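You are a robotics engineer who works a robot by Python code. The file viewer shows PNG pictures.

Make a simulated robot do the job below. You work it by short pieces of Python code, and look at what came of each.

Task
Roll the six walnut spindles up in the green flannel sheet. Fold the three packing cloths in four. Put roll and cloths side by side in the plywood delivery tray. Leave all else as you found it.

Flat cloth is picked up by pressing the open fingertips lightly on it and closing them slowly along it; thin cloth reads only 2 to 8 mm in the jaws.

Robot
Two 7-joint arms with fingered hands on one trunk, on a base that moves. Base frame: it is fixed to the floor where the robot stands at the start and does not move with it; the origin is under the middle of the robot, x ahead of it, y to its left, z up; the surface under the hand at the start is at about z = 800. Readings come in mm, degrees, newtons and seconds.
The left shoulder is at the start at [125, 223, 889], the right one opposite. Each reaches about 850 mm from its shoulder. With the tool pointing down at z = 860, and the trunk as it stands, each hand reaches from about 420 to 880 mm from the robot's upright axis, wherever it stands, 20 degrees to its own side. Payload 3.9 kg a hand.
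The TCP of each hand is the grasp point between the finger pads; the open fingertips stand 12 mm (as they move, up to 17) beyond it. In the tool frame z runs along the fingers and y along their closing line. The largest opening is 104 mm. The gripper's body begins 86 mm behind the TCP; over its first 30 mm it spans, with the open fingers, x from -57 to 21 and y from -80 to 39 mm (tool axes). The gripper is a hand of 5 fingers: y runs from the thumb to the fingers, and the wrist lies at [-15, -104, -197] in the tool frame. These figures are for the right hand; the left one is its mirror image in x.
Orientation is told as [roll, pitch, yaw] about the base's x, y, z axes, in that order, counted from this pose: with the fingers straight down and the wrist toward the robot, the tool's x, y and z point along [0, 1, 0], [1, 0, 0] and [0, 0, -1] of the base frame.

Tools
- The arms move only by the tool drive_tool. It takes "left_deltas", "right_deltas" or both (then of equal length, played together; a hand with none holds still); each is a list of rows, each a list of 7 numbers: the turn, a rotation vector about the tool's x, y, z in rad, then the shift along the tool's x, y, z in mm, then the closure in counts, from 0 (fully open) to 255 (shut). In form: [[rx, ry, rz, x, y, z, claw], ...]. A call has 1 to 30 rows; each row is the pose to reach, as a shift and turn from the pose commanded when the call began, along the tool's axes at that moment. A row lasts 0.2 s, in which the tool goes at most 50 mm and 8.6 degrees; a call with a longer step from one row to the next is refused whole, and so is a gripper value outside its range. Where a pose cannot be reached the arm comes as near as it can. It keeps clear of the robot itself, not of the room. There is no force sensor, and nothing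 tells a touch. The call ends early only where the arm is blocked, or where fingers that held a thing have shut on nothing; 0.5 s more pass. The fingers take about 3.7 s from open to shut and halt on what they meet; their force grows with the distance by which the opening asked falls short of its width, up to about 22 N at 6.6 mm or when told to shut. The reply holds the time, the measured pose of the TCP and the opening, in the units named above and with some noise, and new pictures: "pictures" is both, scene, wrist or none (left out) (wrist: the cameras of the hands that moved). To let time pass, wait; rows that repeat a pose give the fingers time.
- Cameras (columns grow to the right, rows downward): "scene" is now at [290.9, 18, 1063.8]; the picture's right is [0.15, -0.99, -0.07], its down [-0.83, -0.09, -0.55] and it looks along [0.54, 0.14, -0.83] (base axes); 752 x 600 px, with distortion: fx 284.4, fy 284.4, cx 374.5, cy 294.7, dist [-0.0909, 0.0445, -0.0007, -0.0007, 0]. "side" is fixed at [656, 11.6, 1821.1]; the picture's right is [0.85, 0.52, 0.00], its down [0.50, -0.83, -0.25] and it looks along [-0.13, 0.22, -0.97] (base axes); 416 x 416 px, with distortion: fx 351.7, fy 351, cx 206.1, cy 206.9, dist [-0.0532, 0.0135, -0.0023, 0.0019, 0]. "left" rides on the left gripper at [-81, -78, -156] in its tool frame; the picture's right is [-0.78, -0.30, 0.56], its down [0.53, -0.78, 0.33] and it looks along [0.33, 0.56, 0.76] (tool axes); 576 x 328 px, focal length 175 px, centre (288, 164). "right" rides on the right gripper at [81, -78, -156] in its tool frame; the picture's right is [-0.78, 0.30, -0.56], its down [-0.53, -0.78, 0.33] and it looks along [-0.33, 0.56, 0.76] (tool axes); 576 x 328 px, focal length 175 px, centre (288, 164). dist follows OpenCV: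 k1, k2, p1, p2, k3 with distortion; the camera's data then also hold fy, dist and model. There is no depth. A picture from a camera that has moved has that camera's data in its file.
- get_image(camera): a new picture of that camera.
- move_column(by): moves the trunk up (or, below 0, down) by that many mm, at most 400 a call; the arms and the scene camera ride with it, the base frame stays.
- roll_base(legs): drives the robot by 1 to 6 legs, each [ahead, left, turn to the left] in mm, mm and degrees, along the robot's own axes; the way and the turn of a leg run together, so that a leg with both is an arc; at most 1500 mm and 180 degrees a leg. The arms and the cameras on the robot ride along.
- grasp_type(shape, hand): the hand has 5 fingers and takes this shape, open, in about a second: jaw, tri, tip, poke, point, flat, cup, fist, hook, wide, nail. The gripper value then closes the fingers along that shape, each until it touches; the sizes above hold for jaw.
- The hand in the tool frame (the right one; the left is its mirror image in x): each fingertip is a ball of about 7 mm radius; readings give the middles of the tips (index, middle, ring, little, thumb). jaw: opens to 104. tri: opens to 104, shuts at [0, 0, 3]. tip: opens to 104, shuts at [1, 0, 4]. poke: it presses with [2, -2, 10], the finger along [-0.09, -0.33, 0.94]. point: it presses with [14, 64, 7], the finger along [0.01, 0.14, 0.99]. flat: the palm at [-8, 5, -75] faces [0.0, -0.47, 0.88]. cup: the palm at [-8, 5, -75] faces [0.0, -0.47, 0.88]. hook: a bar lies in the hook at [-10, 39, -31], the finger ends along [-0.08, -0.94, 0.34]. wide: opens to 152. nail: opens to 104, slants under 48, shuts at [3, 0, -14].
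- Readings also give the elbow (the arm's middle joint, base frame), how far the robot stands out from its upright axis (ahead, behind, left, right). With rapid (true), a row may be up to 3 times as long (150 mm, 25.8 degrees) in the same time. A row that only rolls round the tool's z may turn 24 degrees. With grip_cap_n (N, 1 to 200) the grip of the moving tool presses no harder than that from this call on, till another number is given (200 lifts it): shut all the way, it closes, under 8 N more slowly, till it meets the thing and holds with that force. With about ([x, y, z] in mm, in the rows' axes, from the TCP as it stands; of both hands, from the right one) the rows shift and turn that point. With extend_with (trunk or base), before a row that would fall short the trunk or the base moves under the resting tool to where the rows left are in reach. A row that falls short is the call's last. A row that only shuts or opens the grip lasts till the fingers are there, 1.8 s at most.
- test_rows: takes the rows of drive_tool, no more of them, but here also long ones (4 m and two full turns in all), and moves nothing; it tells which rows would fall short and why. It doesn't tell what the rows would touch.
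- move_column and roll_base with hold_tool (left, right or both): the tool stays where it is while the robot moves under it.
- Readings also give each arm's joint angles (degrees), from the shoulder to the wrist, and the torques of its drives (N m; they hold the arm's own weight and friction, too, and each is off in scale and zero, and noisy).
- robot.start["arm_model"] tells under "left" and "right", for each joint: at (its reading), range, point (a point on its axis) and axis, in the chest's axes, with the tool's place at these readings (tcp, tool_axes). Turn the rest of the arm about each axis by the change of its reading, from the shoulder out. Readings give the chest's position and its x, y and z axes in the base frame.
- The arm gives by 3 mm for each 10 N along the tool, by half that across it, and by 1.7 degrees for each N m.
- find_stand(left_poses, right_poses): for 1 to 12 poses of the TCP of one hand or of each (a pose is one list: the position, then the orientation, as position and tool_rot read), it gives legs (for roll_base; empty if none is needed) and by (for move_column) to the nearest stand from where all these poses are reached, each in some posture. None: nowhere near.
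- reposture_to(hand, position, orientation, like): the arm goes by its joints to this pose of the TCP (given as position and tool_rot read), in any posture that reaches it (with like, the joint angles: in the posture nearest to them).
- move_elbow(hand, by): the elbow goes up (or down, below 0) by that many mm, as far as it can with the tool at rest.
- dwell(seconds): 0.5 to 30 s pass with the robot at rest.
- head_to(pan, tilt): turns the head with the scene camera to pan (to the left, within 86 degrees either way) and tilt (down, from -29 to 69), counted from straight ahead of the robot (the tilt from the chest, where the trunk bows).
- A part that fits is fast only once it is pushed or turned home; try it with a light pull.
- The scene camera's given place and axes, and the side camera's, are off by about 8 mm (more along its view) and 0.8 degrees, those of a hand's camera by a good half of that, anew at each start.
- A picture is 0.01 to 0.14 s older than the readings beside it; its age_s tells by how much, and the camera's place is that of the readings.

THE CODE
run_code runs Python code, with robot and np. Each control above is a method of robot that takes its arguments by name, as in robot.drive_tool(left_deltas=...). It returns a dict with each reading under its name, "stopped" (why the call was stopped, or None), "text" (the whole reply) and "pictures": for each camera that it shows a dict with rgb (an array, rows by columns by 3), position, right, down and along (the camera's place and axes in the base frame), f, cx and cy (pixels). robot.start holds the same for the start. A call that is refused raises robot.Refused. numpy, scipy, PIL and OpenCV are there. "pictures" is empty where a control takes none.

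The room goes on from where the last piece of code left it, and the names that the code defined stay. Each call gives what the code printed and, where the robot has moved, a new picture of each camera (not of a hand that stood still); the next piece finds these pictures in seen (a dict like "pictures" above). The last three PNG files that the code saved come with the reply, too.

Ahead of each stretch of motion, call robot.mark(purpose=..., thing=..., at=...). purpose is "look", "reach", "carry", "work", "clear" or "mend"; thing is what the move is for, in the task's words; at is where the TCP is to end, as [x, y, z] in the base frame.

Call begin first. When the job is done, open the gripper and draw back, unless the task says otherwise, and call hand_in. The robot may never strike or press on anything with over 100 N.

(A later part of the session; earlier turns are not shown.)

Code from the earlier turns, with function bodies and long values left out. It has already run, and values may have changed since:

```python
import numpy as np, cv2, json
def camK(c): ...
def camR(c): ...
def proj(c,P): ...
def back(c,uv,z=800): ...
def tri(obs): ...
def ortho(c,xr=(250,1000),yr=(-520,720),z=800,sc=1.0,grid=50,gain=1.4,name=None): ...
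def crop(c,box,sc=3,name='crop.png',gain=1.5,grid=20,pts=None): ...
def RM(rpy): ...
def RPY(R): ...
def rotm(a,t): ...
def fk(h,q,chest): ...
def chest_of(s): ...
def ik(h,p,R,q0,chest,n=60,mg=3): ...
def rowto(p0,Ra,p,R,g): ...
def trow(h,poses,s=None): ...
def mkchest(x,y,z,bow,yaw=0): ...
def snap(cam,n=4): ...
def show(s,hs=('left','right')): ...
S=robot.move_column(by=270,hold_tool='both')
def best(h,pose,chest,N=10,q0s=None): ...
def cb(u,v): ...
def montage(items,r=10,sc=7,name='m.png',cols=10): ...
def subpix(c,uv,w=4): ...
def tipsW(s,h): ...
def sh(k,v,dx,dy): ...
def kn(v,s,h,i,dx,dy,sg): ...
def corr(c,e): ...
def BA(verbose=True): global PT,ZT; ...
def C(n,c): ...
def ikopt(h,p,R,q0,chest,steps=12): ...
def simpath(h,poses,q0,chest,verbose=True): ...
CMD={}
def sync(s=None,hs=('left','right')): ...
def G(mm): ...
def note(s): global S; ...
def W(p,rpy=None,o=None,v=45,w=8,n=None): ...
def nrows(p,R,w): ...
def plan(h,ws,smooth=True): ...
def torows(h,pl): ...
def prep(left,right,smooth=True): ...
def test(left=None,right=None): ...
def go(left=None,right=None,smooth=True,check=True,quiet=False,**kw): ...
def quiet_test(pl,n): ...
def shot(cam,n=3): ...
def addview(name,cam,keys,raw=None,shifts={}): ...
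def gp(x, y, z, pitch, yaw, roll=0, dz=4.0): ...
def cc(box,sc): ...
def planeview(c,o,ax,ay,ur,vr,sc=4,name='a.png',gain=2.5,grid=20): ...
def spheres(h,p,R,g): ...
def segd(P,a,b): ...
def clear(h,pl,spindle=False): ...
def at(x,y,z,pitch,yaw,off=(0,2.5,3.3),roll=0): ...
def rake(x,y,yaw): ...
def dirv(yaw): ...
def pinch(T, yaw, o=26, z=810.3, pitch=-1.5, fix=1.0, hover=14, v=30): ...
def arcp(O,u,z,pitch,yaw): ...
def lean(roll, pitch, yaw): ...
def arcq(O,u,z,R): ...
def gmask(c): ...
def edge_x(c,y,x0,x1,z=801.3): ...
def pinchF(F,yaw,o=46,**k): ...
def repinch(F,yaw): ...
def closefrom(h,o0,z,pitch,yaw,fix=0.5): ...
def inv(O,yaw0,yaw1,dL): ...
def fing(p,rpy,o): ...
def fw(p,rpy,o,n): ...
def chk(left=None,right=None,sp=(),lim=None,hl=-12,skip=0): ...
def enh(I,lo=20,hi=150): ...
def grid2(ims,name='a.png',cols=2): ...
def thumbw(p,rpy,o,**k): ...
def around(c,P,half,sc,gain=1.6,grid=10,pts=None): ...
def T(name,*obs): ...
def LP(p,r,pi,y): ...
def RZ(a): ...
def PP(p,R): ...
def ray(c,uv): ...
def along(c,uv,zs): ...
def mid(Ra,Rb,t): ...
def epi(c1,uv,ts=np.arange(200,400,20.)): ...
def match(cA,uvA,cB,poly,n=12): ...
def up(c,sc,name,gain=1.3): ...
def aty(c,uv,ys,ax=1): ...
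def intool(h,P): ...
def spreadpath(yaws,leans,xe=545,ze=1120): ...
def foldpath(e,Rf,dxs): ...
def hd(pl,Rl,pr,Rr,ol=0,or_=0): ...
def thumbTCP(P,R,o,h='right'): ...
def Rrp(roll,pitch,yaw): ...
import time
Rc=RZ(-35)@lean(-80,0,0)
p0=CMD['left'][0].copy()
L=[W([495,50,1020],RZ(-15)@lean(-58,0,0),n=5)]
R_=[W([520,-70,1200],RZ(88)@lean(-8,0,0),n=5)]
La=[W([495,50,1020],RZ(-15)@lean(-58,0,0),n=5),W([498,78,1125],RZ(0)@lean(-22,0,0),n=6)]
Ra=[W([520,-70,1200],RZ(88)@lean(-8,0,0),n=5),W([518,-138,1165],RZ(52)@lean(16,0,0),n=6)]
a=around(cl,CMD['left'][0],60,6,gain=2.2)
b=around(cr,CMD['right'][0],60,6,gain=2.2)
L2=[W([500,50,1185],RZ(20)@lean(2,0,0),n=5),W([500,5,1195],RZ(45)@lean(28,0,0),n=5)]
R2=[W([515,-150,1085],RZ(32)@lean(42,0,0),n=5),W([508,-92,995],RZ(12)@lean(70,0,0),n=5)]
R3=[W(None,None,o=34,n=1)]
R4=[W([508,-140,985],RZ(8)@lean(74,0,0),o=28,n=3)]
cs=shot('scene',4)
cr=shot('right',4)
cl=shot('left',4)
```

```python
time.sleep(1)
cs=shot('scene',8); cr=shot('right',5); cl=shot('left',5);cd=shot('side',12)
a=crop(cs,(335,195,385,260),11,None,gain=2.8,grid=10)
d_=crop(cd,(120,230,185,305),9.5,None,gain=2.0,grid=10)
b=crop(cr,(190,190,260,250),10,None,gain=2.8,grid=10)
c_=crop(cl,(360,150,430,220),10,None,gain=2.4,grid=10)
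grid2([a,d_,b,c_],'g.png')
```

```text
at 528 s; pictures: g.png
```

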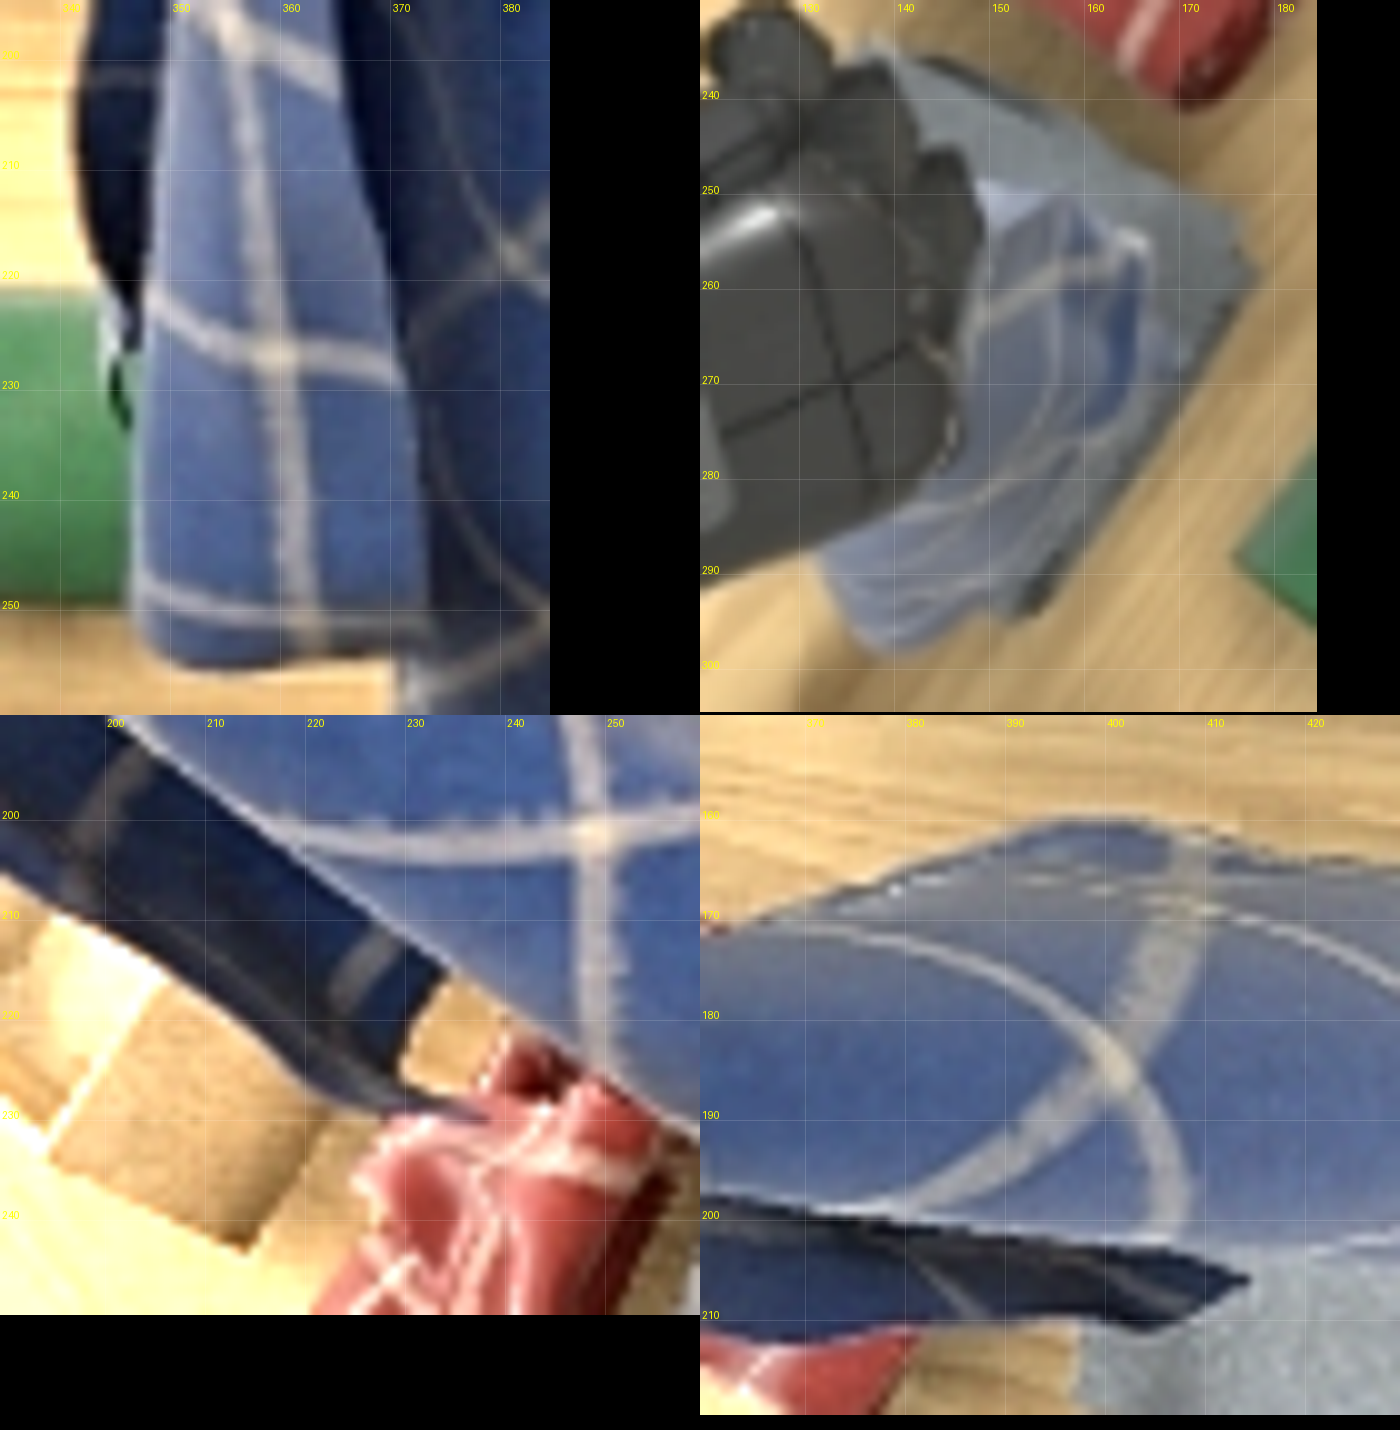

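```python
K=T('C3',(cs,(374,254.3)),(cr,(238.5,230)),(cl,(414.3,206)))
X=T('X11',(cs,(362,251)),(cr,(223.5,219.5)))
Lo=T('lower stripe',(cs,(362.5,254.7)),(cr,(229.5,226)))
E1=T('edge stripe1',(cs,(373.5,251)),(cl,(401,203.5)))
E2=T('edge stripe2',(cs,(371,229)),(cl,(381,204)))
print(match(cs,(371,229),cr,[(238,230),(220,226),(205,215),(190,205),(160,190)]))
print(match(cs,(365,202),cr,[(238,230),(220,226),(205,215),(190,205),(160,190),(120,156)]))
print(match(cs,(359.5,226.5),cr,[(205,195),(198,200),(197,208)]))
print(match(cs,(355,255.5),cr,[(238,230),(230,226),(230,222),(234,216)]))
print(match(cs,(363,254.7),cr,[(238,230),(230,226),(230,222),(234,216)]))
```

```text
C3 [468.   -9.1 932.9] [0.8, 1.9, 1.3]
X11 [467.7  15.1 950.7] [3.7, 3.7]
lower stripe [465.5  13.7 937.4] [0.7, 0.7]
edge stripe1 [468.4  -1.9 949.5] [7.2, 7.2]
edge stripe2 [ 471.5    1.6 1007.3] [6.6, 6.6]
(array([ 463.6,   -4. , 1010.1]), 0.2, array([195., 209.]))
(array([ 465.1,    5. , 1070.5]), 0.3, array([153., 184.]))
(array([ 473.9,   16.5, 1006. ]), 0.1, array([198., 202.]))
(array([468.8,  28.8, 929.7]), 0.1, array([230., 225.]))
(array([466.6,  12.6, 934.7]), 0.2, array([231., 227.]))
at 528 s; pictures: none, as the robot has not moved
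```

```python
print(T('cross2',(cs,(375,174)),(cr,(140,140)),(cl,(338,178))))
print(T('cross3',(cs,(381.5,218)),(cr,(200,160)),(cl,(401,185))))
print(T('cross4',(cs,(385,251)),(cr,(248.5,201)),(cl,(445,195))))
print(T('bottom',(cs,(389,280)),(cr,(296,252))))
for uv in [(200,190),(217,201),(234,214),(255,228)]: print(uv,aty(cr,uv,[0,-20,-40]))
```

```text
cross2 [ 504.5   -1.6 1109.3] [16.5, 6.2, 16.4]
[ 504.52036503   -1.55326768 1109.32845607]
cross3 [ 506.5  -24.3 1030.3] [25.5, 23.2, 7.3]
[ 506.50743153  -24.31469997 1030.27253472]
cross4 [496.8 -36.7 939.6] [20.1, 21.2, 12.7]
[496.80531643 -36.70326252 939.59918818]
bottom [479.5 -45.  821.8] [1.0, 1.0]
[479.48079237 -44.99301278 821.79435394]
(200, 190) [[488.0, 0.0, 1019.0], [486.0, -20.0, 1025.0], [483.0, -40.0, 1031.0]]
(217, 201) [[488.0, 0.0, 988.0], [485.0, -20.0, 996.0], [482.0, -40.0, 1004.0]]
(234, 214) [[484.0, 0.0, 950.0], [482.0, -20.0, 961.0], [480.0, -40.0, 972.0]]
(255, 228) [[483.0, 0.0, 898.0], [480.0, -20.0, 913.0], [478.0, -40.0, 927.0]]
at 528 s; pictures: none, as the robot has not moved
```

```python
print([ (j['range']) for j in robot.start['arm_model']['left']['joints']] if 'joints' in robot.start['arm_model']['left'] else robot.start['arm_model']['left'])
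for p,yw,ln,pt in [([500,5,1195],62,28,0),([500,5,1195],62,40,0),([520,20,1185],62,40,0),([520,40,1185],68,35,0),([500,60,1185],70,40,0),([470,60,1185],70,40,0),([470,80,1175],75,45,0)]:
    print(p,yw,ln,end=' ');test([W(p,RZ(yw)@lean(ln,pt,0))],None)
```

```text
{'at': [154.38, 83.1, -75.55, 108.7, 96.04, -106.55, 26.62], 'range': [[-66.0, 170.0], [-23.0, 147.0], [-147.0, 147.0], [2.0, 144.0], [-164.0, 164.0], [-115.0, 115.0], [-172.0, 172.0]], 'point': [[37.2, 152.2, 0.1], [37.2, 221.7, 0.2], [42.2, 319.3, 11.0], [57.7, 544.5, 55.7], [75.5, 521.0, 150.0], [108.8, 432.7, 332.6], [157.1, 432.9, 306.3]], 'axis': [[0.0006, -1.0, -0.0014], [-0.9029, -0.0011, 0.4299], [-0.051, -0.9926, -0.1099], [0.9808, -0.0291, -0.1927], [-0.1618, 0.4296, -0.8884], [-0.2113, -0.8945, -0.394], [-0.8779, -0.0036, 0.4788]], 'slides': [False, False, False, False, False, False, False], 'tcp': [285.4, 418.4, 196.1], 'tool_axes': [[-0.0037, 1.0, 0.0007], [0.9107, 0.0031, 0.413], [0.413, 0.0021, -0.9108]]}
[500, 5, 1195] 62 28 3 rows: left hand would fall short: row 2, 3 (row 2: the arm would meet the robot's body; short by 0.0 mm and 5.0 degrees; no clear posture reaches the last pose from here; it does with the base 100.0 mm ahead and 0.0 to the left; it does with the tool turned by [3.0, -14.0, -5.0] degrees about the base axes; with extend_with the robot looks for a place from which the rows are in reach)
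[500, 5, 1195] 62 40 3 rows: left hand would fall short: row 1, 2, 3 (row 1: the arm would meet the robot's body; short by 0.0 mm and 3.0 degrees; no clear posture reaches the last pose from here; it does with the base 71.0 mm ahead and -71.0 to the left; it does with the tool turned by [4.0, -26.0, -14.0] degrees about the base axes; with extend_with the robot looks for a place from which the rows are in reach)
[520, 20, 1185] 62 40 3 rows: left hand would fall short: row 1, 2, 3 (row 1: the arm would meet the robot's body; short by 3.0 mm and 3.0 degrees; no clear posture reaches the last pose from here; it does with the base 71.0 mm ahead and -71.0 to the left; it does with the tool turned by [4.0, -26.0, -14.0] degrees about the base axes; with extend_with the robot looks for a place from which the rows are in reach)
[520, 40, 1185] 68 35 4 rows: left hand would fall short: row 2, 3, 4 (row 2: the arm would meet the robot's body; short by 9.0 mm and 5.0 degrees; no clear posture reaches the last pose from here; it does with the base 71.0 mm ahead and -71.0 to the left; it does with the tool turned by [8.0, -26.0, -12.0] degrees about the base axes; with extend_with the robot looks for a place from which the rows are in reach)
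[500, 60, 1185] 70 40 4 rows: left hand would fall short: row 2, 3, 4 (row 2: the arm would meet the robot's body; short by 13.0 mm and 6.0 degrees; no clear posture reaches the last pose from here; it does with the base 71.0 mm ahead and -71.0 to the left; it does with the tool turned by [-5.0, -14.0, 0.0] degrees about the base axes; with extend_with the robot looks for a place from which the rows are in reach)
[470, 60, 1185] 70 40 4 rows: left hand would fall short: row 2, 3, 4 (row 2: the arm would meet the robot's body; short by 11.0 mm and 5.0 degrees; no clear posture reaches the last pose from here; it does with the base 100.0 mm ahead and 0.0 to the left; it does with the tool turned by [4.0, -13.0, -7.0] degrees about the base axes; with extend_with the robot looks for a place from which the rows are in reach)
[470, 80, 1175] 75 45 5 rows: left hand would fall short: row 2, 3, 4, 5 (row 2: the arm would meet the robot's body; short by 12.0 mm and 5.0 degrees; no clear posture reaches the last pose from here; it does with the base 200.0 mm ahead and 0.0 to the left; it does with the tool turned by [-4.0, -14.0, 0.0] degrees about the base axes; with extend_with the robot looks for a place from which the rows are in reach)
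at 528 s; pictures: scene, side
```

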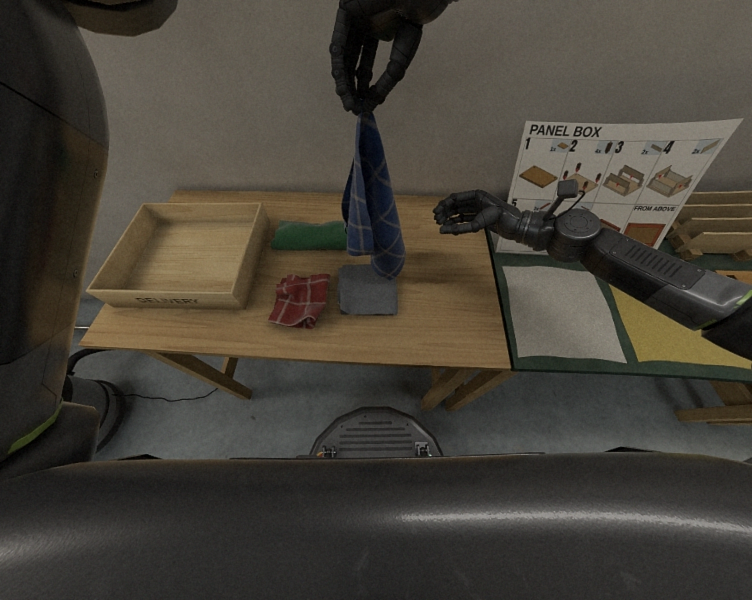

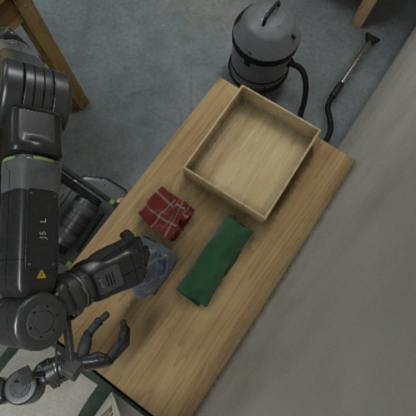

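```python
def lobe_clear(p,R,o):
    P,r=spheres('right',np.array(p,float),R,G(o));m=P[:,2]<1010
    d=np.hypot(P[:,0]-506,P[:,1]+38)-25-r
    return round(d[m].min(),1)
for yw in (-20,-28,-36,-44):
    Rc=RZ(yw)@lean(76,0,0)
    idx=np.array([475.5,5,953.]);p=idx-Rc@np.array([6,18.5,4])
    print(yw,p.round(0),'thumb',(p+Rc@np.array([0,-18.5,3])).round(0),[lobe_clear(p-Rc[:,2]*k*np.array([1,1,0]),Rc,22) for k in (0,10,20,30,45,60)])
    test(None,[W([460,-125,965],RZ(yw*0.6)@lean(76,0,0),o=22),W(p-Rc[:,2]*45*np.array([1,1,0]),Rc),W(p,Rc)])
```

```text
-20 [456.   6. 948.] thumb [440.  15. 947.] [np.float64(-9.9), np.float64(-6.4), np.float64(-1.2), np.float64(3.1), np.float64(10.5), np.float64(19.3)]
7 rows: every row is in reach
-28 [457.   9. 948.] thumb [442.  20. 947.] [np.float64(-4.5), np.float64(0.3), np.float64(4.7), np.float64(9.8), np.float64(17.0), np.float64(25.9)]
8 rows: every row is in reach
-36 [457.  12. 948.] thumb [444.  25. 947.] [np.float64(1.0), np.float64(6.1), np.float64(10.5), np.float64(15.6), np.float64(23.3), np.float64(32.3)]
8 rows: every row is in reach
-44 [458.  14. 948.] thumb [447.  29. 947.] [np.float64(6.6), np.float64(10.8), np.float64(16.1), np.float64(20.6), np.float64(29.4), np.float64(38.5)]
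9 rows: every row is in reach
at 528 s; pictures: scene, side
```

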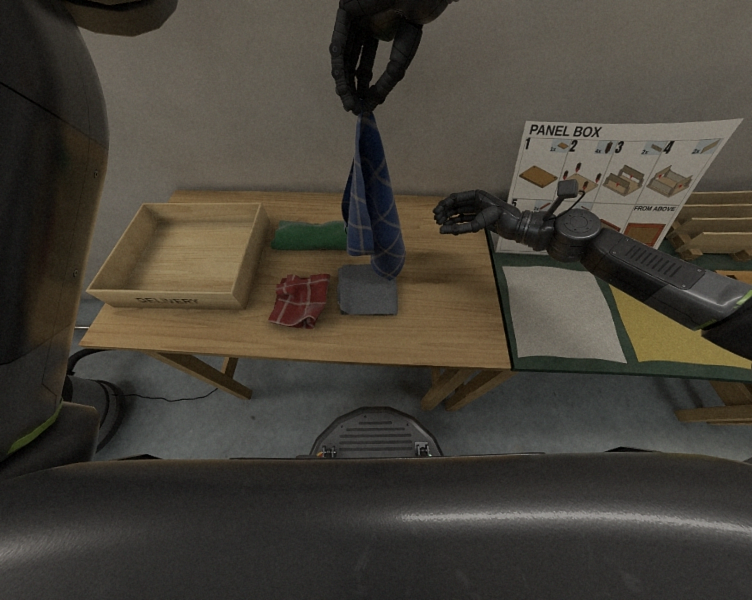

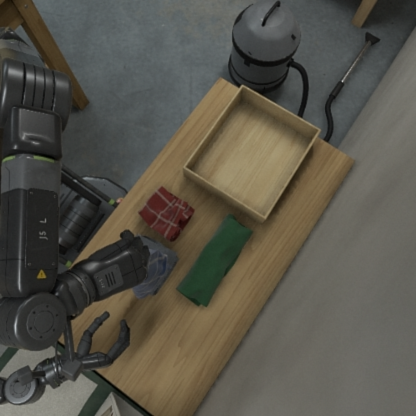

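```python
Rc=RZ(-36)@lean(76,0,0)
def idxTCP(P,R,o,h='right'): return np.array(P,float)-R@np.array([6 if h=='right' else -6,o/2+7.5,4])
R_=[W([452,-115,965],RZ(-18)@lean(76,0,0),o=22,n=4),W(idxTCP((445,-60,954),Rc,22),Rc,n=4),W(idxTCP((462,-34,953),Rc,22),Rc,n=2),W(idxTCP((472,-21,953),Rc,22),Rc,n=2)]
if chk(None,R_): s=go(None,R_)
time.sleep(0.7)
cs=shot('scene',5); cr=shot('right',5); cl=shot('left',5)
pp=np.array([467.5,-9,933]);pts=np.r_[[pp],tipsW(S,'right')[[0,4]]]
a=around(cs,pp+[0,0,15],30,12,gain=2.6,pts=pts);c_=around(cl,pp+[0,0,15],40,9,gain=2.4,pts=pts);b=around(cr,pp+[0,0,15],45,8,gain=2.2,pts=pts)
grid2([a,c_,b],'g.png')
```

```text
right {'tray': (292.8, 12), 'wall': (252.0, 1), 'table': (100.7, 12)}
hands 202 
12 rows: every row is in reach
right t 531.2 [454.2, -13.5, 948.2] err [0.3 0.9 0.1] [76.0, 0.1, -36.1] open 23.6 q [37, 36, -82, 126, 144, 70, -17] tq [14.52, 1.73, 4.48, 6.08, -1.05, -0.28, -0.12]
at 532 s; pictures: scene, right, side, g.png
```

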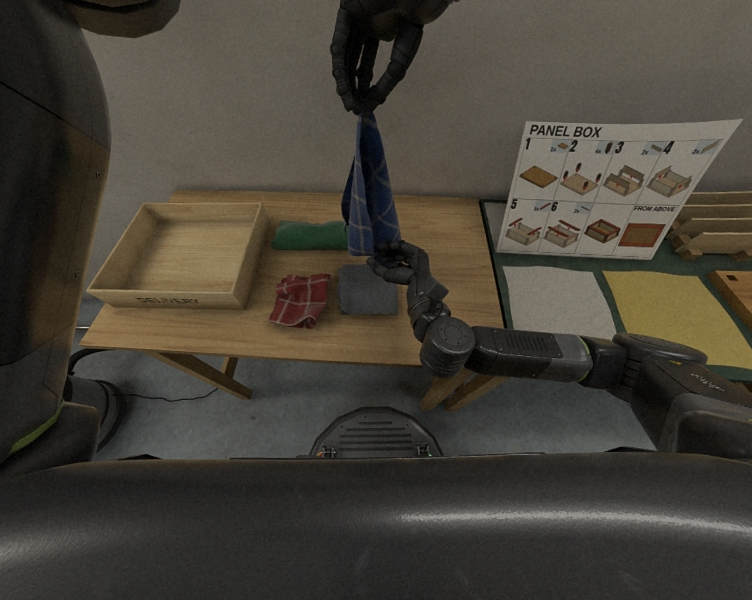

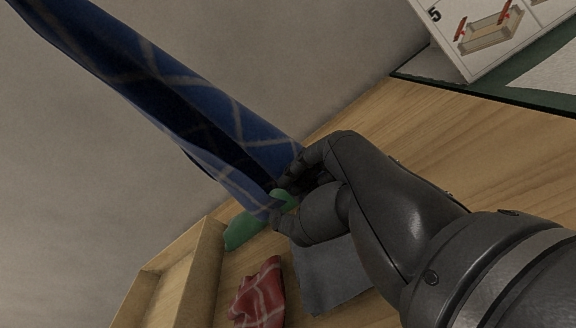

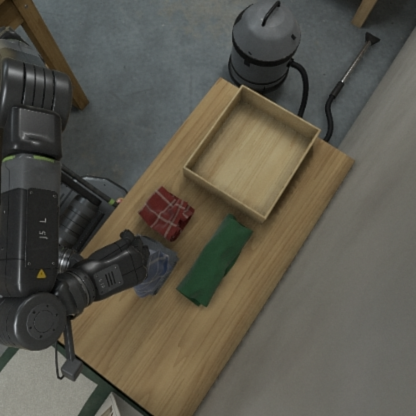

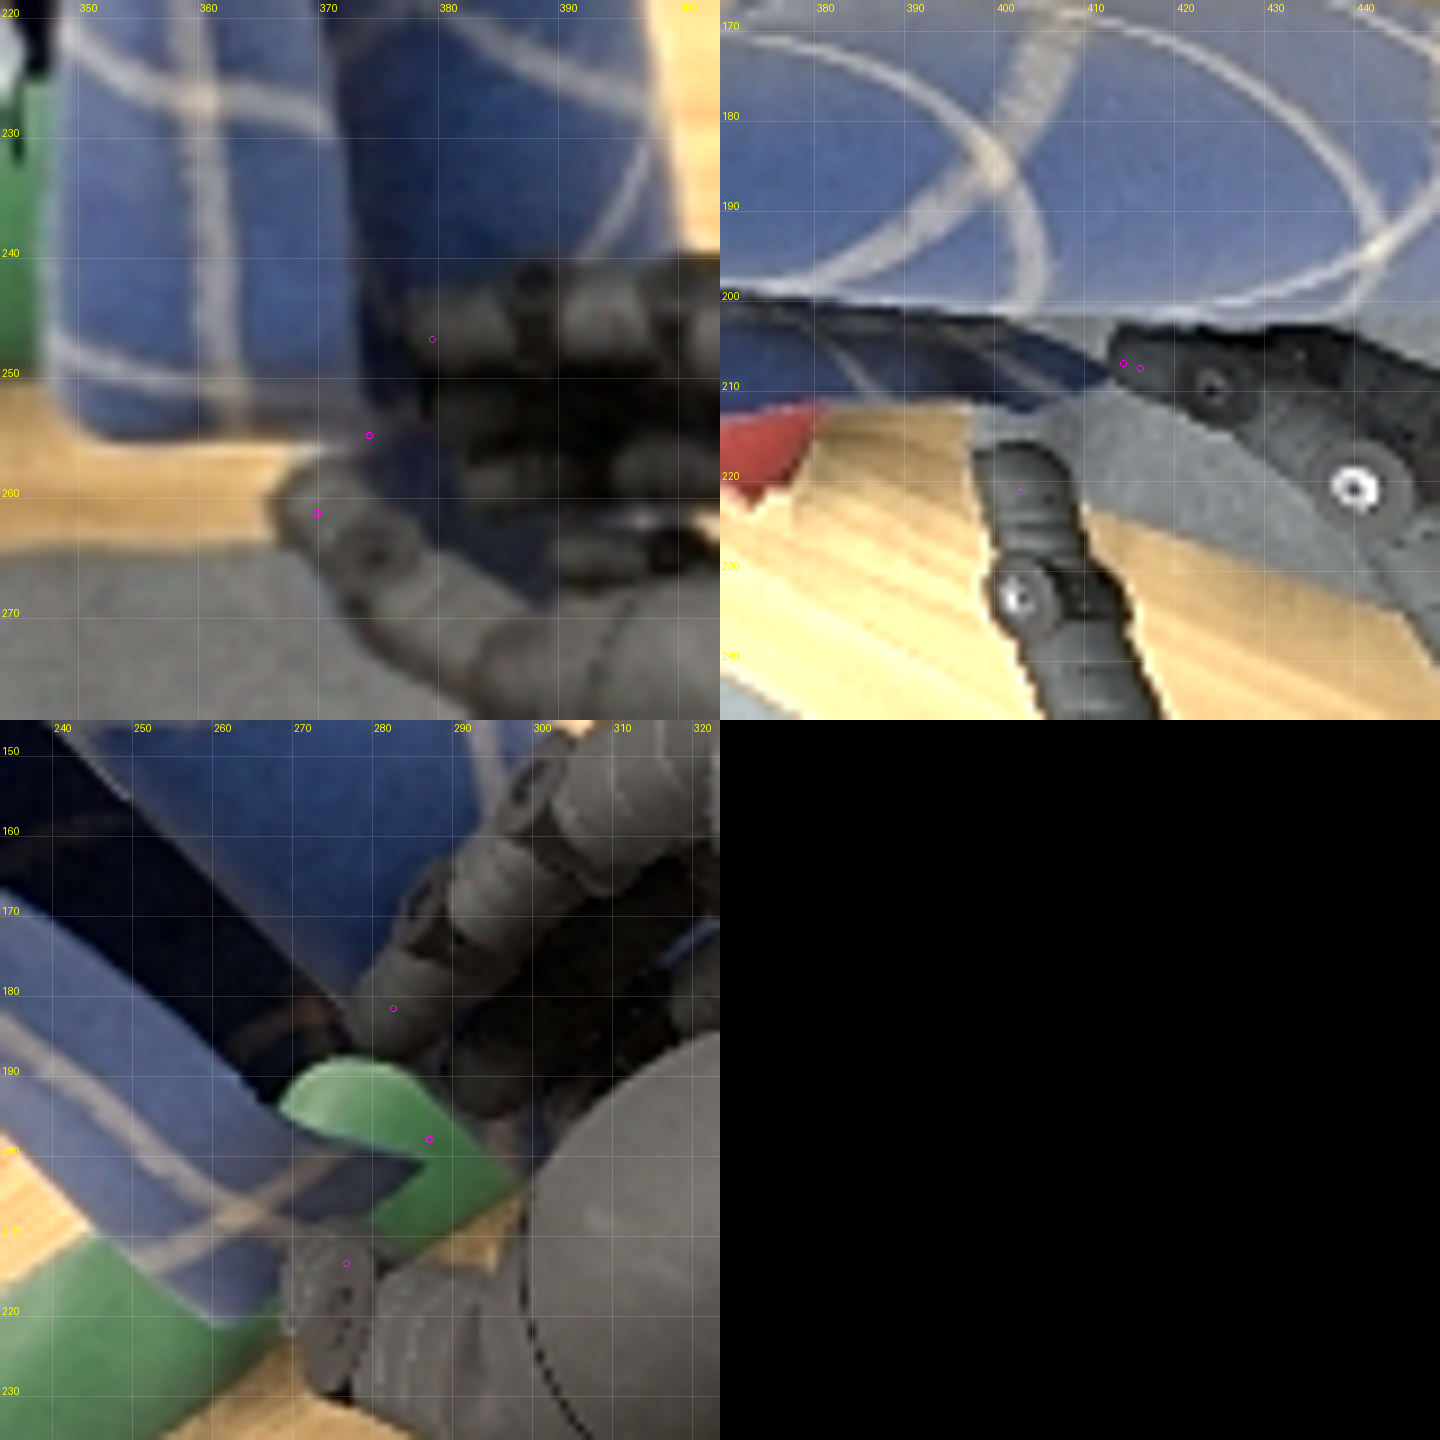

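```python
K=T('C3',(cs,(374.3,254.5)),(cr,(287,200.5)))
E=T('edge stripe',(cs,(373.7,251.5)),(cr,(277,199.5)))
X=T('X11',(cs,(362.3,250.7)),(cr,(263.5,207)))
print(match(cs,(372.7,240),cr,[(287,200),(277,199),(268,194),(255,181),(235,167)]))
print(match(cs,(373.3,246),cr,[(287,200),(277,199),(268,194),(255,181),(235,167)]))
print(tipsW(S,'right').round(1))
```

```text
C3 [466.2  -8.2 933.1] [1.8, 1.8]
edge stripe [458.1  -6.4 950.9] [2.9, 2.9]
X11 [463.3  15.  948.8] [1.7, 1.7]
(array([457.3,  -5.9, 988.5]), 0.2, array([251., 178.]))
(array([453.3,  -6.9, 976.5]), 0.2, array([261., 187.]))
[[ 4.717e+02 -1.920e+01  9.524e+02]
 [ 4.695e+02 -2.300e+01  9.356e+02]
 [ 4.650e+02 -2.970e+01  9.222e+02]
 [ 4.583e+02 -4.400e+01  9.090e+02]
 [ 4.405e+02 -4.000e-01  9.475e+02]]
at 532 s; pictures: none, as the robot has not moved
```

```python
R_=[W(idxTCP((475.5,-9,954),Rc,22),Rc,n=2),W(idxTCP((474,7,954),Rc,22),Rc,n=3)]
s=go(None,R_)
time.sleep(0.3)
cs=shot('scene',4); cr=shot('right',4); cl=shot('left',4)
pts=tipsW(S,'right')[[0,4]]
a=around(cs,pp+[0,0,15],30,12,gain=2.6,pts=pts);c_=around(cl,pp+[0,0,15],40,9,gain=2.4,pts=pts);b=around(cr,pp+[0,0,15],45,8,gain=2.2,pts=pts)
grid2([a,c_,b],'g.png')
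```

```text
right t 533.8 [456.1, 14.3, 949.4] err [0.2 0.7 0.3] [76.0, 0.2, -36.1] open 23.6 q [39, 31, -83, 124, 145, 73, -19] tq [15.05, 0.33, 4.27, 5.85, -1.04, -0.15, -0.16]
at 535 s; pictures: scene, right, side, g.png
```

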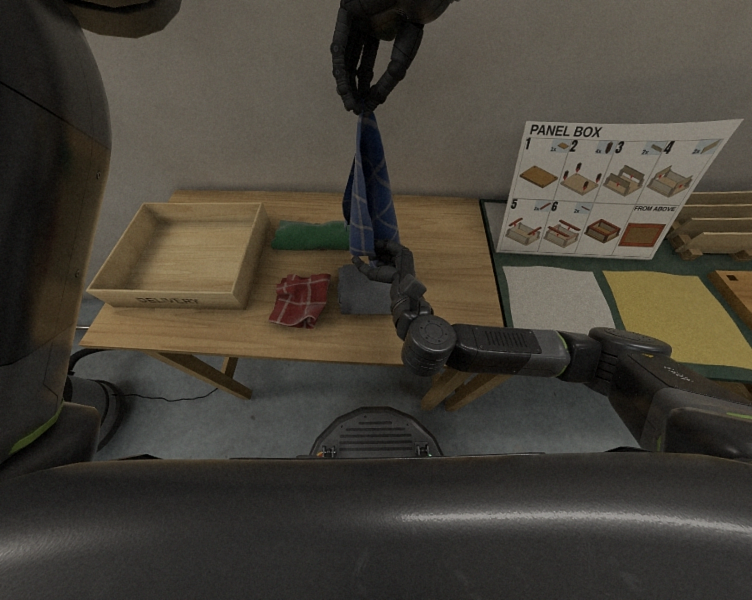

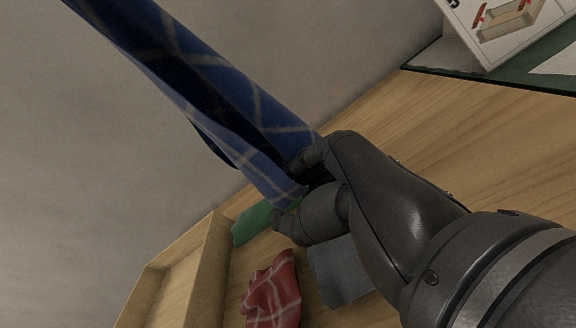

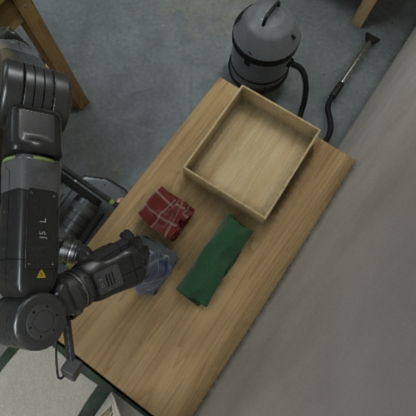

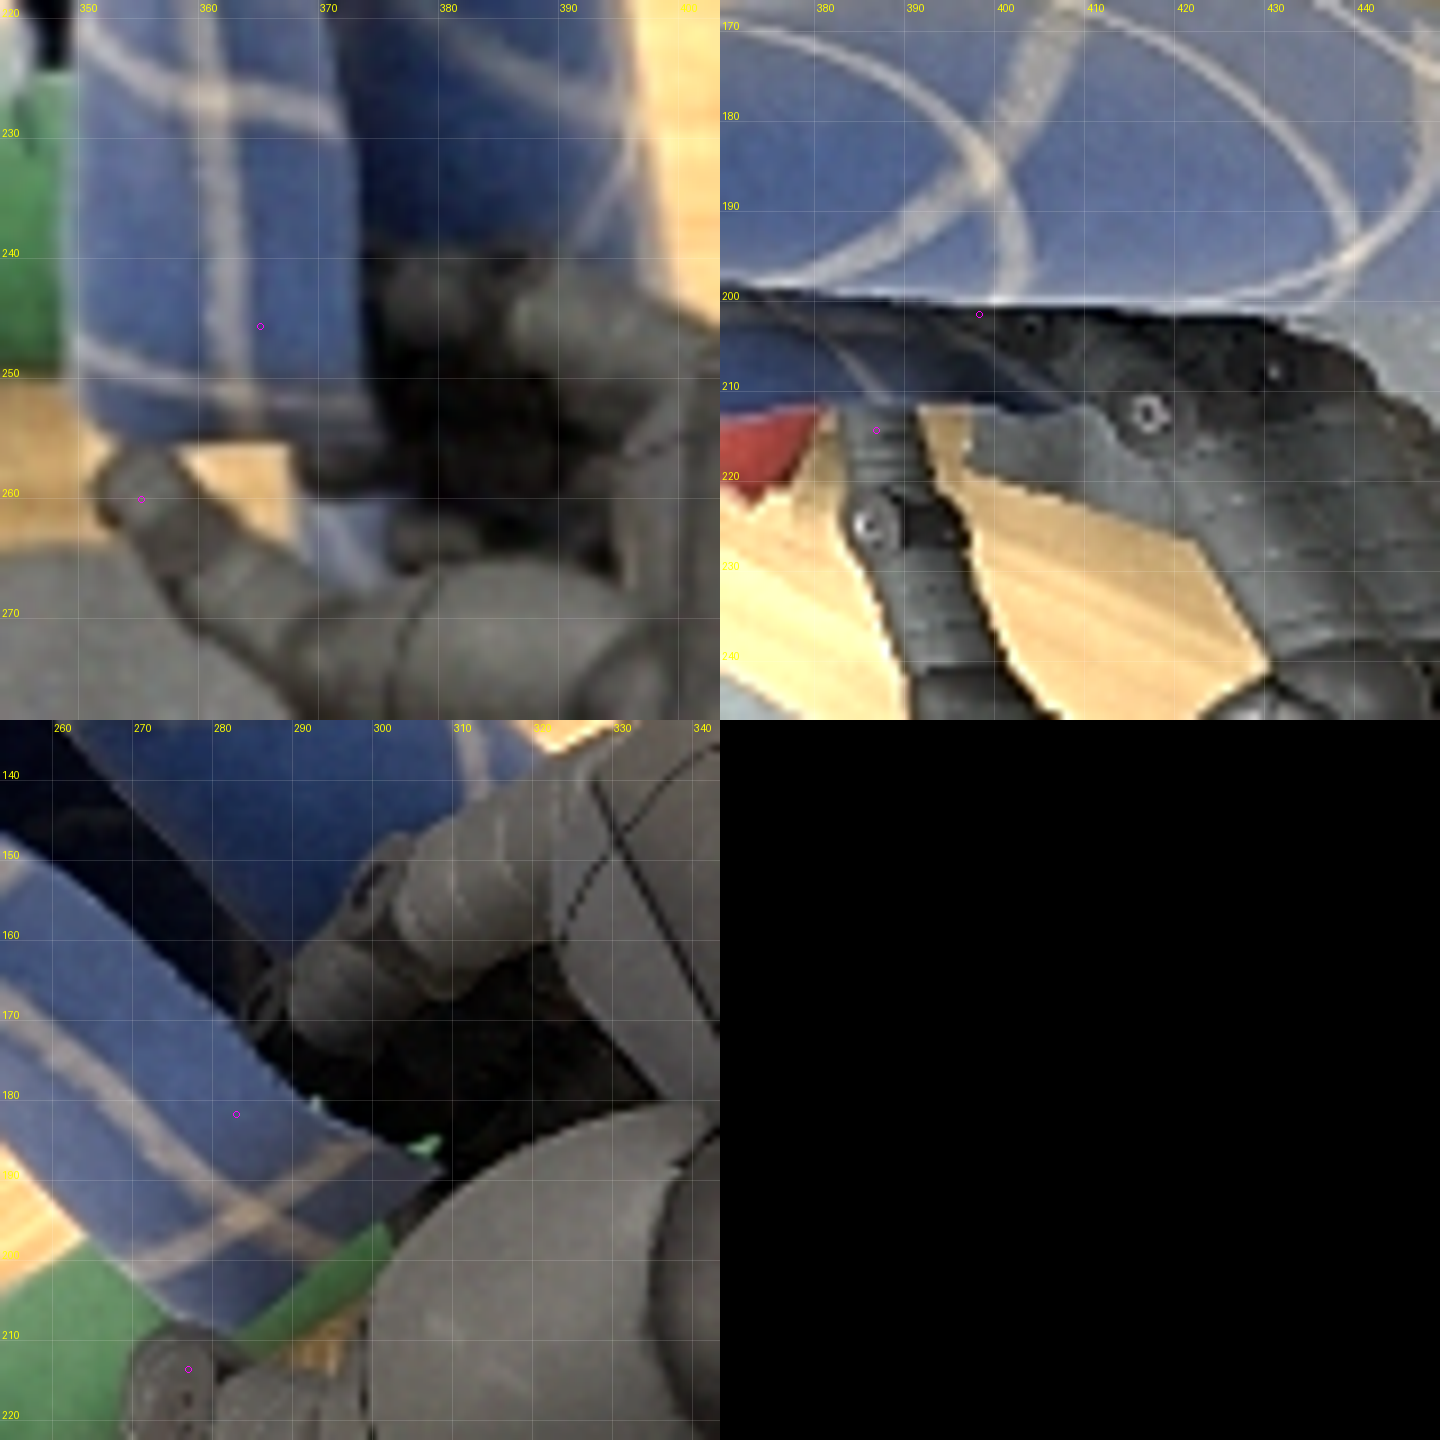

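```python
p0=CMD['right'][0].copy();yt=Rc[:,1]
R_=[W(p0+yt*3,Rc,o=15,n=1),W(p0+yt*6,Rc,o=8,n=1),W(p0+yt*9,Rc,o=0,n=1)]
s=go(None,R_,smooth=False,grip_cap_n=200)
print(S['right_opening'],S['right_fingertips'])
robot.mark(purpose='work',thing='blue packing cloth, spread it',at=[440,-90,1000])
R_=[W([440,-30,965],RZ(-25)@lean(74,0,0),n=3),W([445,-95,1005],RZ(-2)@lean(66,0,0),n=5)]
if chk(None,R_): s=go(None,R_)
cs=shot('scene',3); cr=shot('right',3); cl=shot('left',3)
a=crop(cs,(320,90,480,290),3.5,None,gain=2.2,grid=20)
b=around(cr,CMD['right'][0],50,7,gain=2.2)
c_=crop(cl,(270,120,570,300),2.4,None,gain=2.0,grid=20)
grid2([a,b,c_],'g.png')
```

```text
right t 536.0 [463.8, 8.7, 949.5] err [0.6 0.4 0.4] [76.0, 0.1, -36.1] open 4.7 q [39, 32, -82, 123, 146, 71, -18] tq [14.5, -0.15, 4.7, 5.47, -1.09, -0.15, -0.2]
4.7 [[6.4, 9.2, 4.4], [-10.7, 8.5, 4.5], [-26.5, 5.9, 0.3], [-43.4, 8.6, -11.8], [0.6, -11.0, 2.5]]
right {'tray': (284.0, 1), 'wall': (320.3, 8), 'table': (104.6, 1)}
hands 184 
8 rows: every row is in reach
right t 538.8 [445.3, -94.0, 1005.3] err [0.3 1.  0.3] [65.9, 0.2, -1.9] open 0.0 q [88, 66, -113, 128, 165, 16, -12] tq [15.12, -0.1, 5.82, 2.06, -0.41, 0.24, -0.21]
at 541 s; pictures: scene, right, side, g.png
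```

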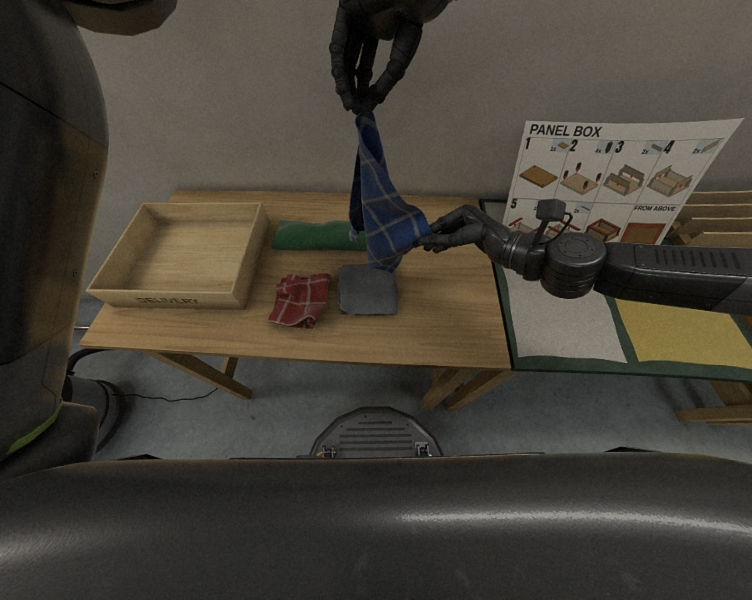

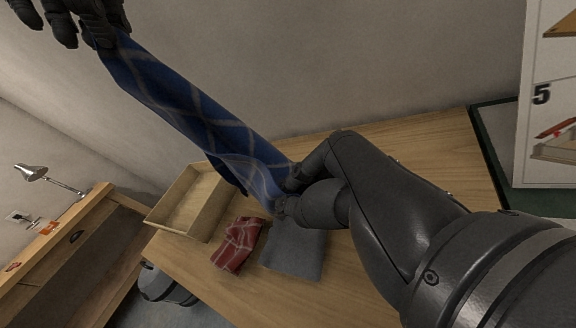

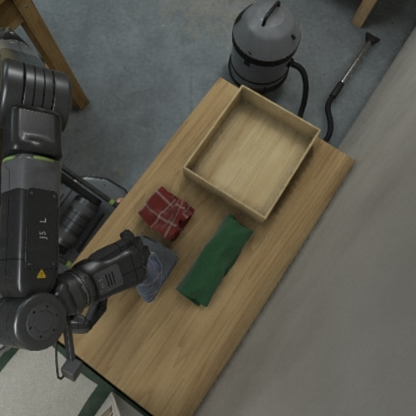

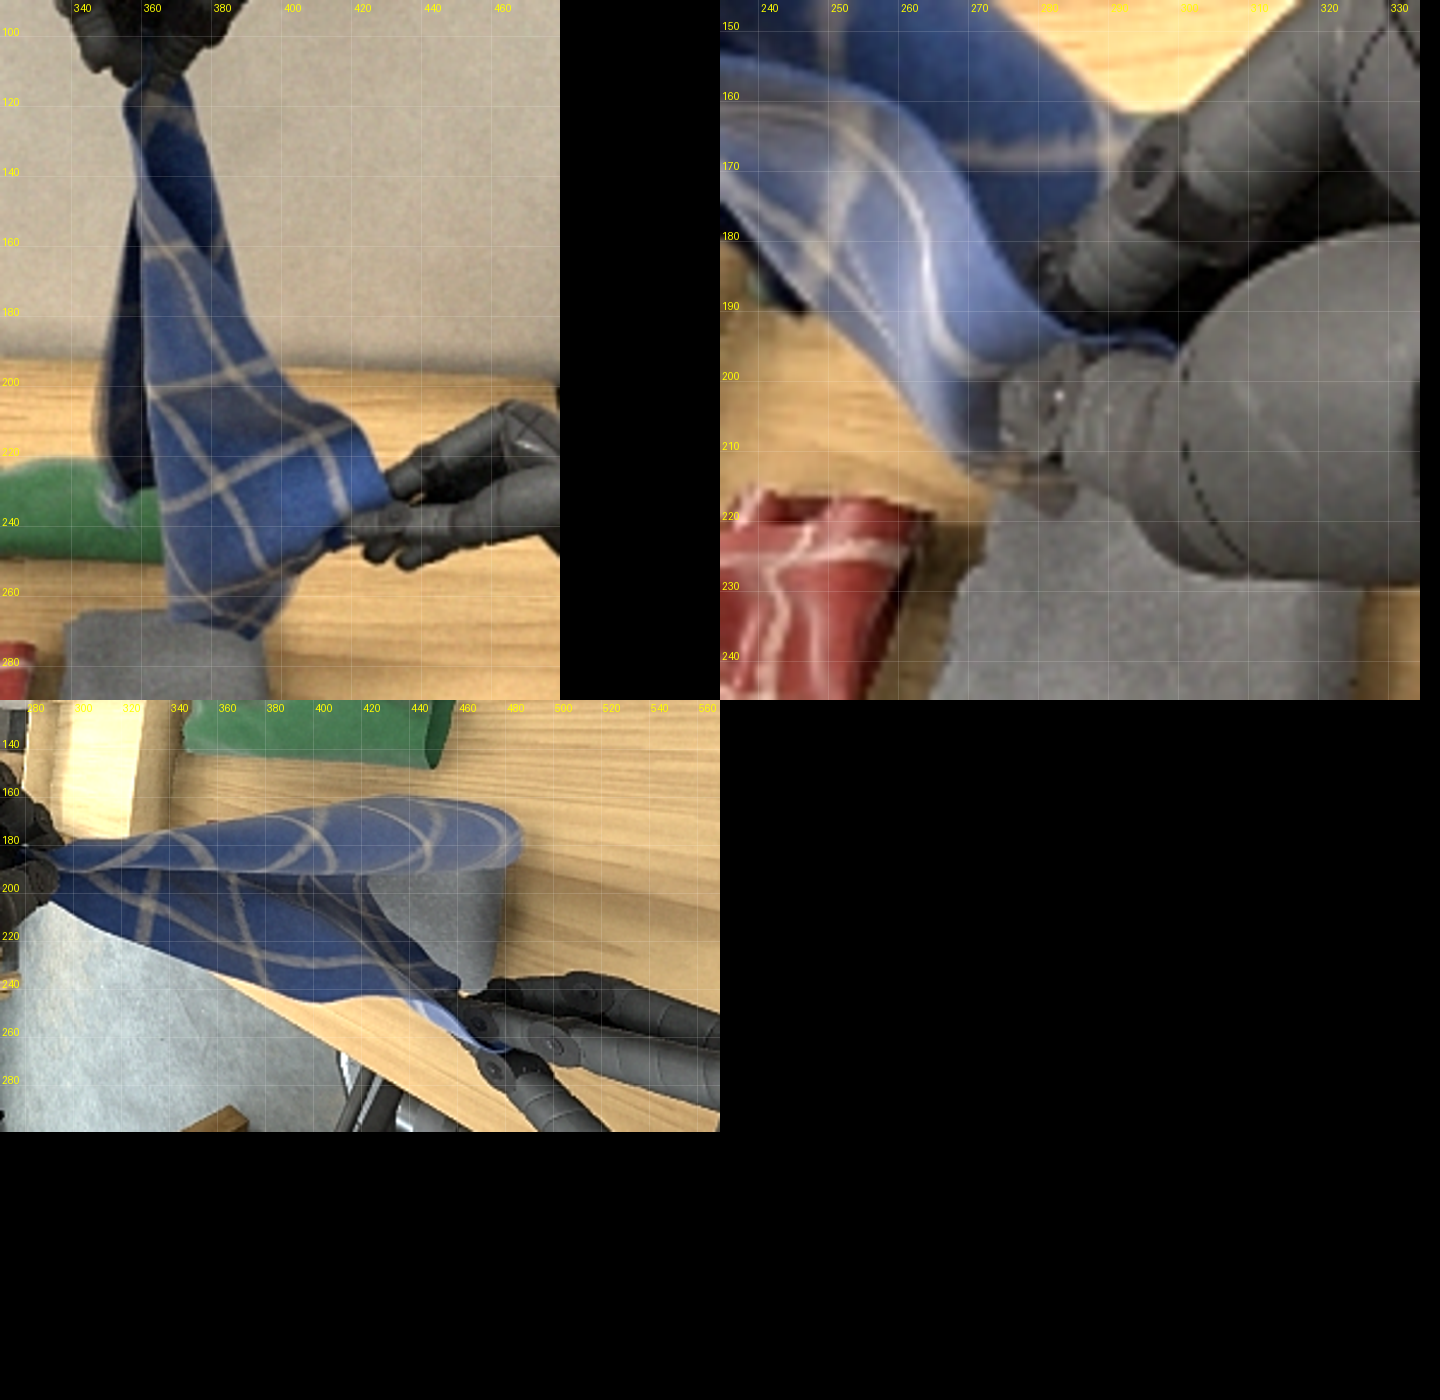

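```python
robot.mark(purpose='work',thing='blue packing cloth, hand it over',at=[490,-185,1195])
R1=[W([480,-125,1040],RZ(14)@lean(60,0,0),n=3),W([505,-160,1100],RZ(14)@lean(42,0,0),n=3),W([505,-190,1165],RZ(5)@lean(12,0,0),n=4)]
L1=[W([500,10,1195],RZ(45)@lean(24,0,0),n=3),W([500,20,1185],RZ(45)@lean(15,0,0),n=3),W([495,35,1145],RZ(42)@lean(0,0,0),n=4)]
R2=[W([495,-190,1195],RZ(-15)@lean(-8,0,0),n=4),W([490,-185,1195],RZ(-35)@lean(-22,0,0),n=4)]
L2=[W([450,-20,1060],RZ(25)@lean(-20,0,0),n=4),W([420,-115,985],RZ(5)@lean(-40,0,0),n=4)]
print(chk(L1+L2,R1+R2))
```

```text
left {'tray': (313.2, 15), 'wall': (224.9, 1), 'table': (158.2, 18)}
right {'tray': (400.1, 1), 'wall': (236.3, 6), 'table': (168.9, 1)}
hands 9 
18 rows: every row is in reach
True
at 541 s; pictures: scene, side
```

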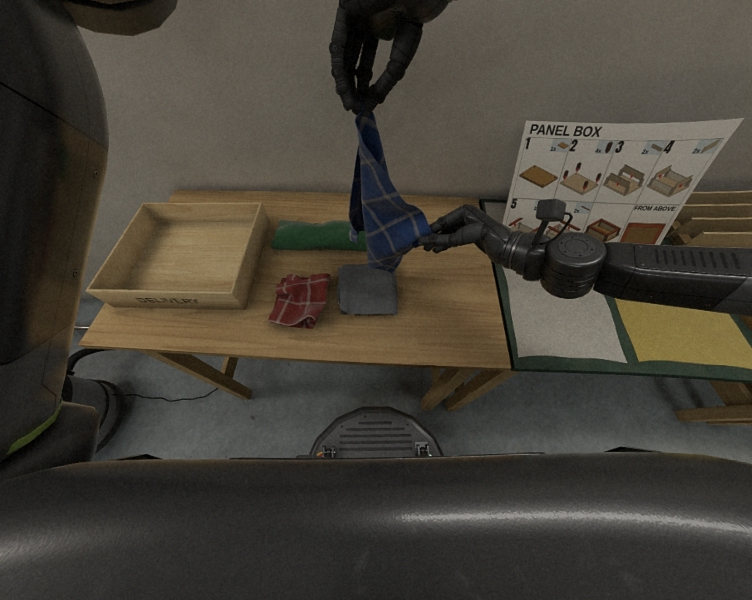

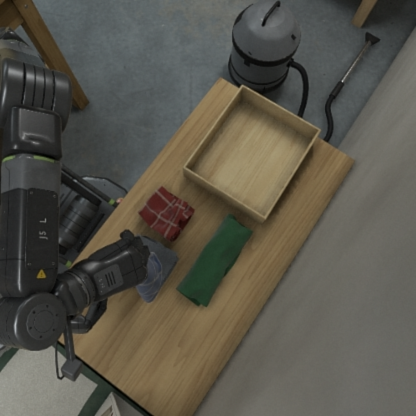

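```python
R1=[W([480,-125,1040],RZ(14)@lean(60,0,0),n=3),W([505,-160,1100],RZ(14)@lean(44,0,0),n=3),W([505,-195,1165],RZ(8)@lean(18,0,0),n=4)]
L1=[W([500,10,1195],RZ(45)@lean(22,0,0),n=3),W([500,22,1185],RZ(45)@lean(8,0,0),n=3),W([495,35,1140],RZ(42)@lean(-10,0,0),n=4)]
R2=[W([495,-190,1195],RZ(-12)@lean(-4,0,0),n=4),W([490,-185,1195],RZ(-35)@lean(-22,0,0),n=4)]
L2=[W([450,-15,1060],RZ(22)@lean(-28,0,0),n=4),W([420,-115,985],RZ(5)@lean(-42,0,0),n=4)]
if chk(L1+L2,R1+R2): s=go(L1,R1)
time.sleep(1)
cs=shot('scene',4); cr=shot('right',3); cl=shot('left',3)
crop(cs,(290,80,540,300),5.5,'s.png',gain=2.0,grid=20)
```

```text
left {'tray': (304.3, 14), 'wall': (225.9, 1), 'table': (156.8, 18)}
right {'tray': (400.1, 1), 'wall': (236.1, 6), 'table': (168.9, 1)}
hands 33 
18 rows: every row is in reach
left t 544.0 [495.7, 37.0, 1140.0] err [0.7 2.  0. ] [-10.0, -0.2, 42.2] open 0.0 q [130, 16, -110, 104, 89, -89, 128] tq [14.1, 1.75, 5.06, -4.2, -0.82, -0.28, -0.01]
right t 544.0 [505.6, -192.6, 1165.6] err [0.6 2.4 0.6] [18.0, -0.3, 7.8] open 0.0 q [140, 55, -124, 110, 103, -51, 50] tq [16.11, -3.77, 5.97, -4.71, -0.35, 0.92, -0.13]
at 546 s; pictures: scene, right, left, side, s.png
```

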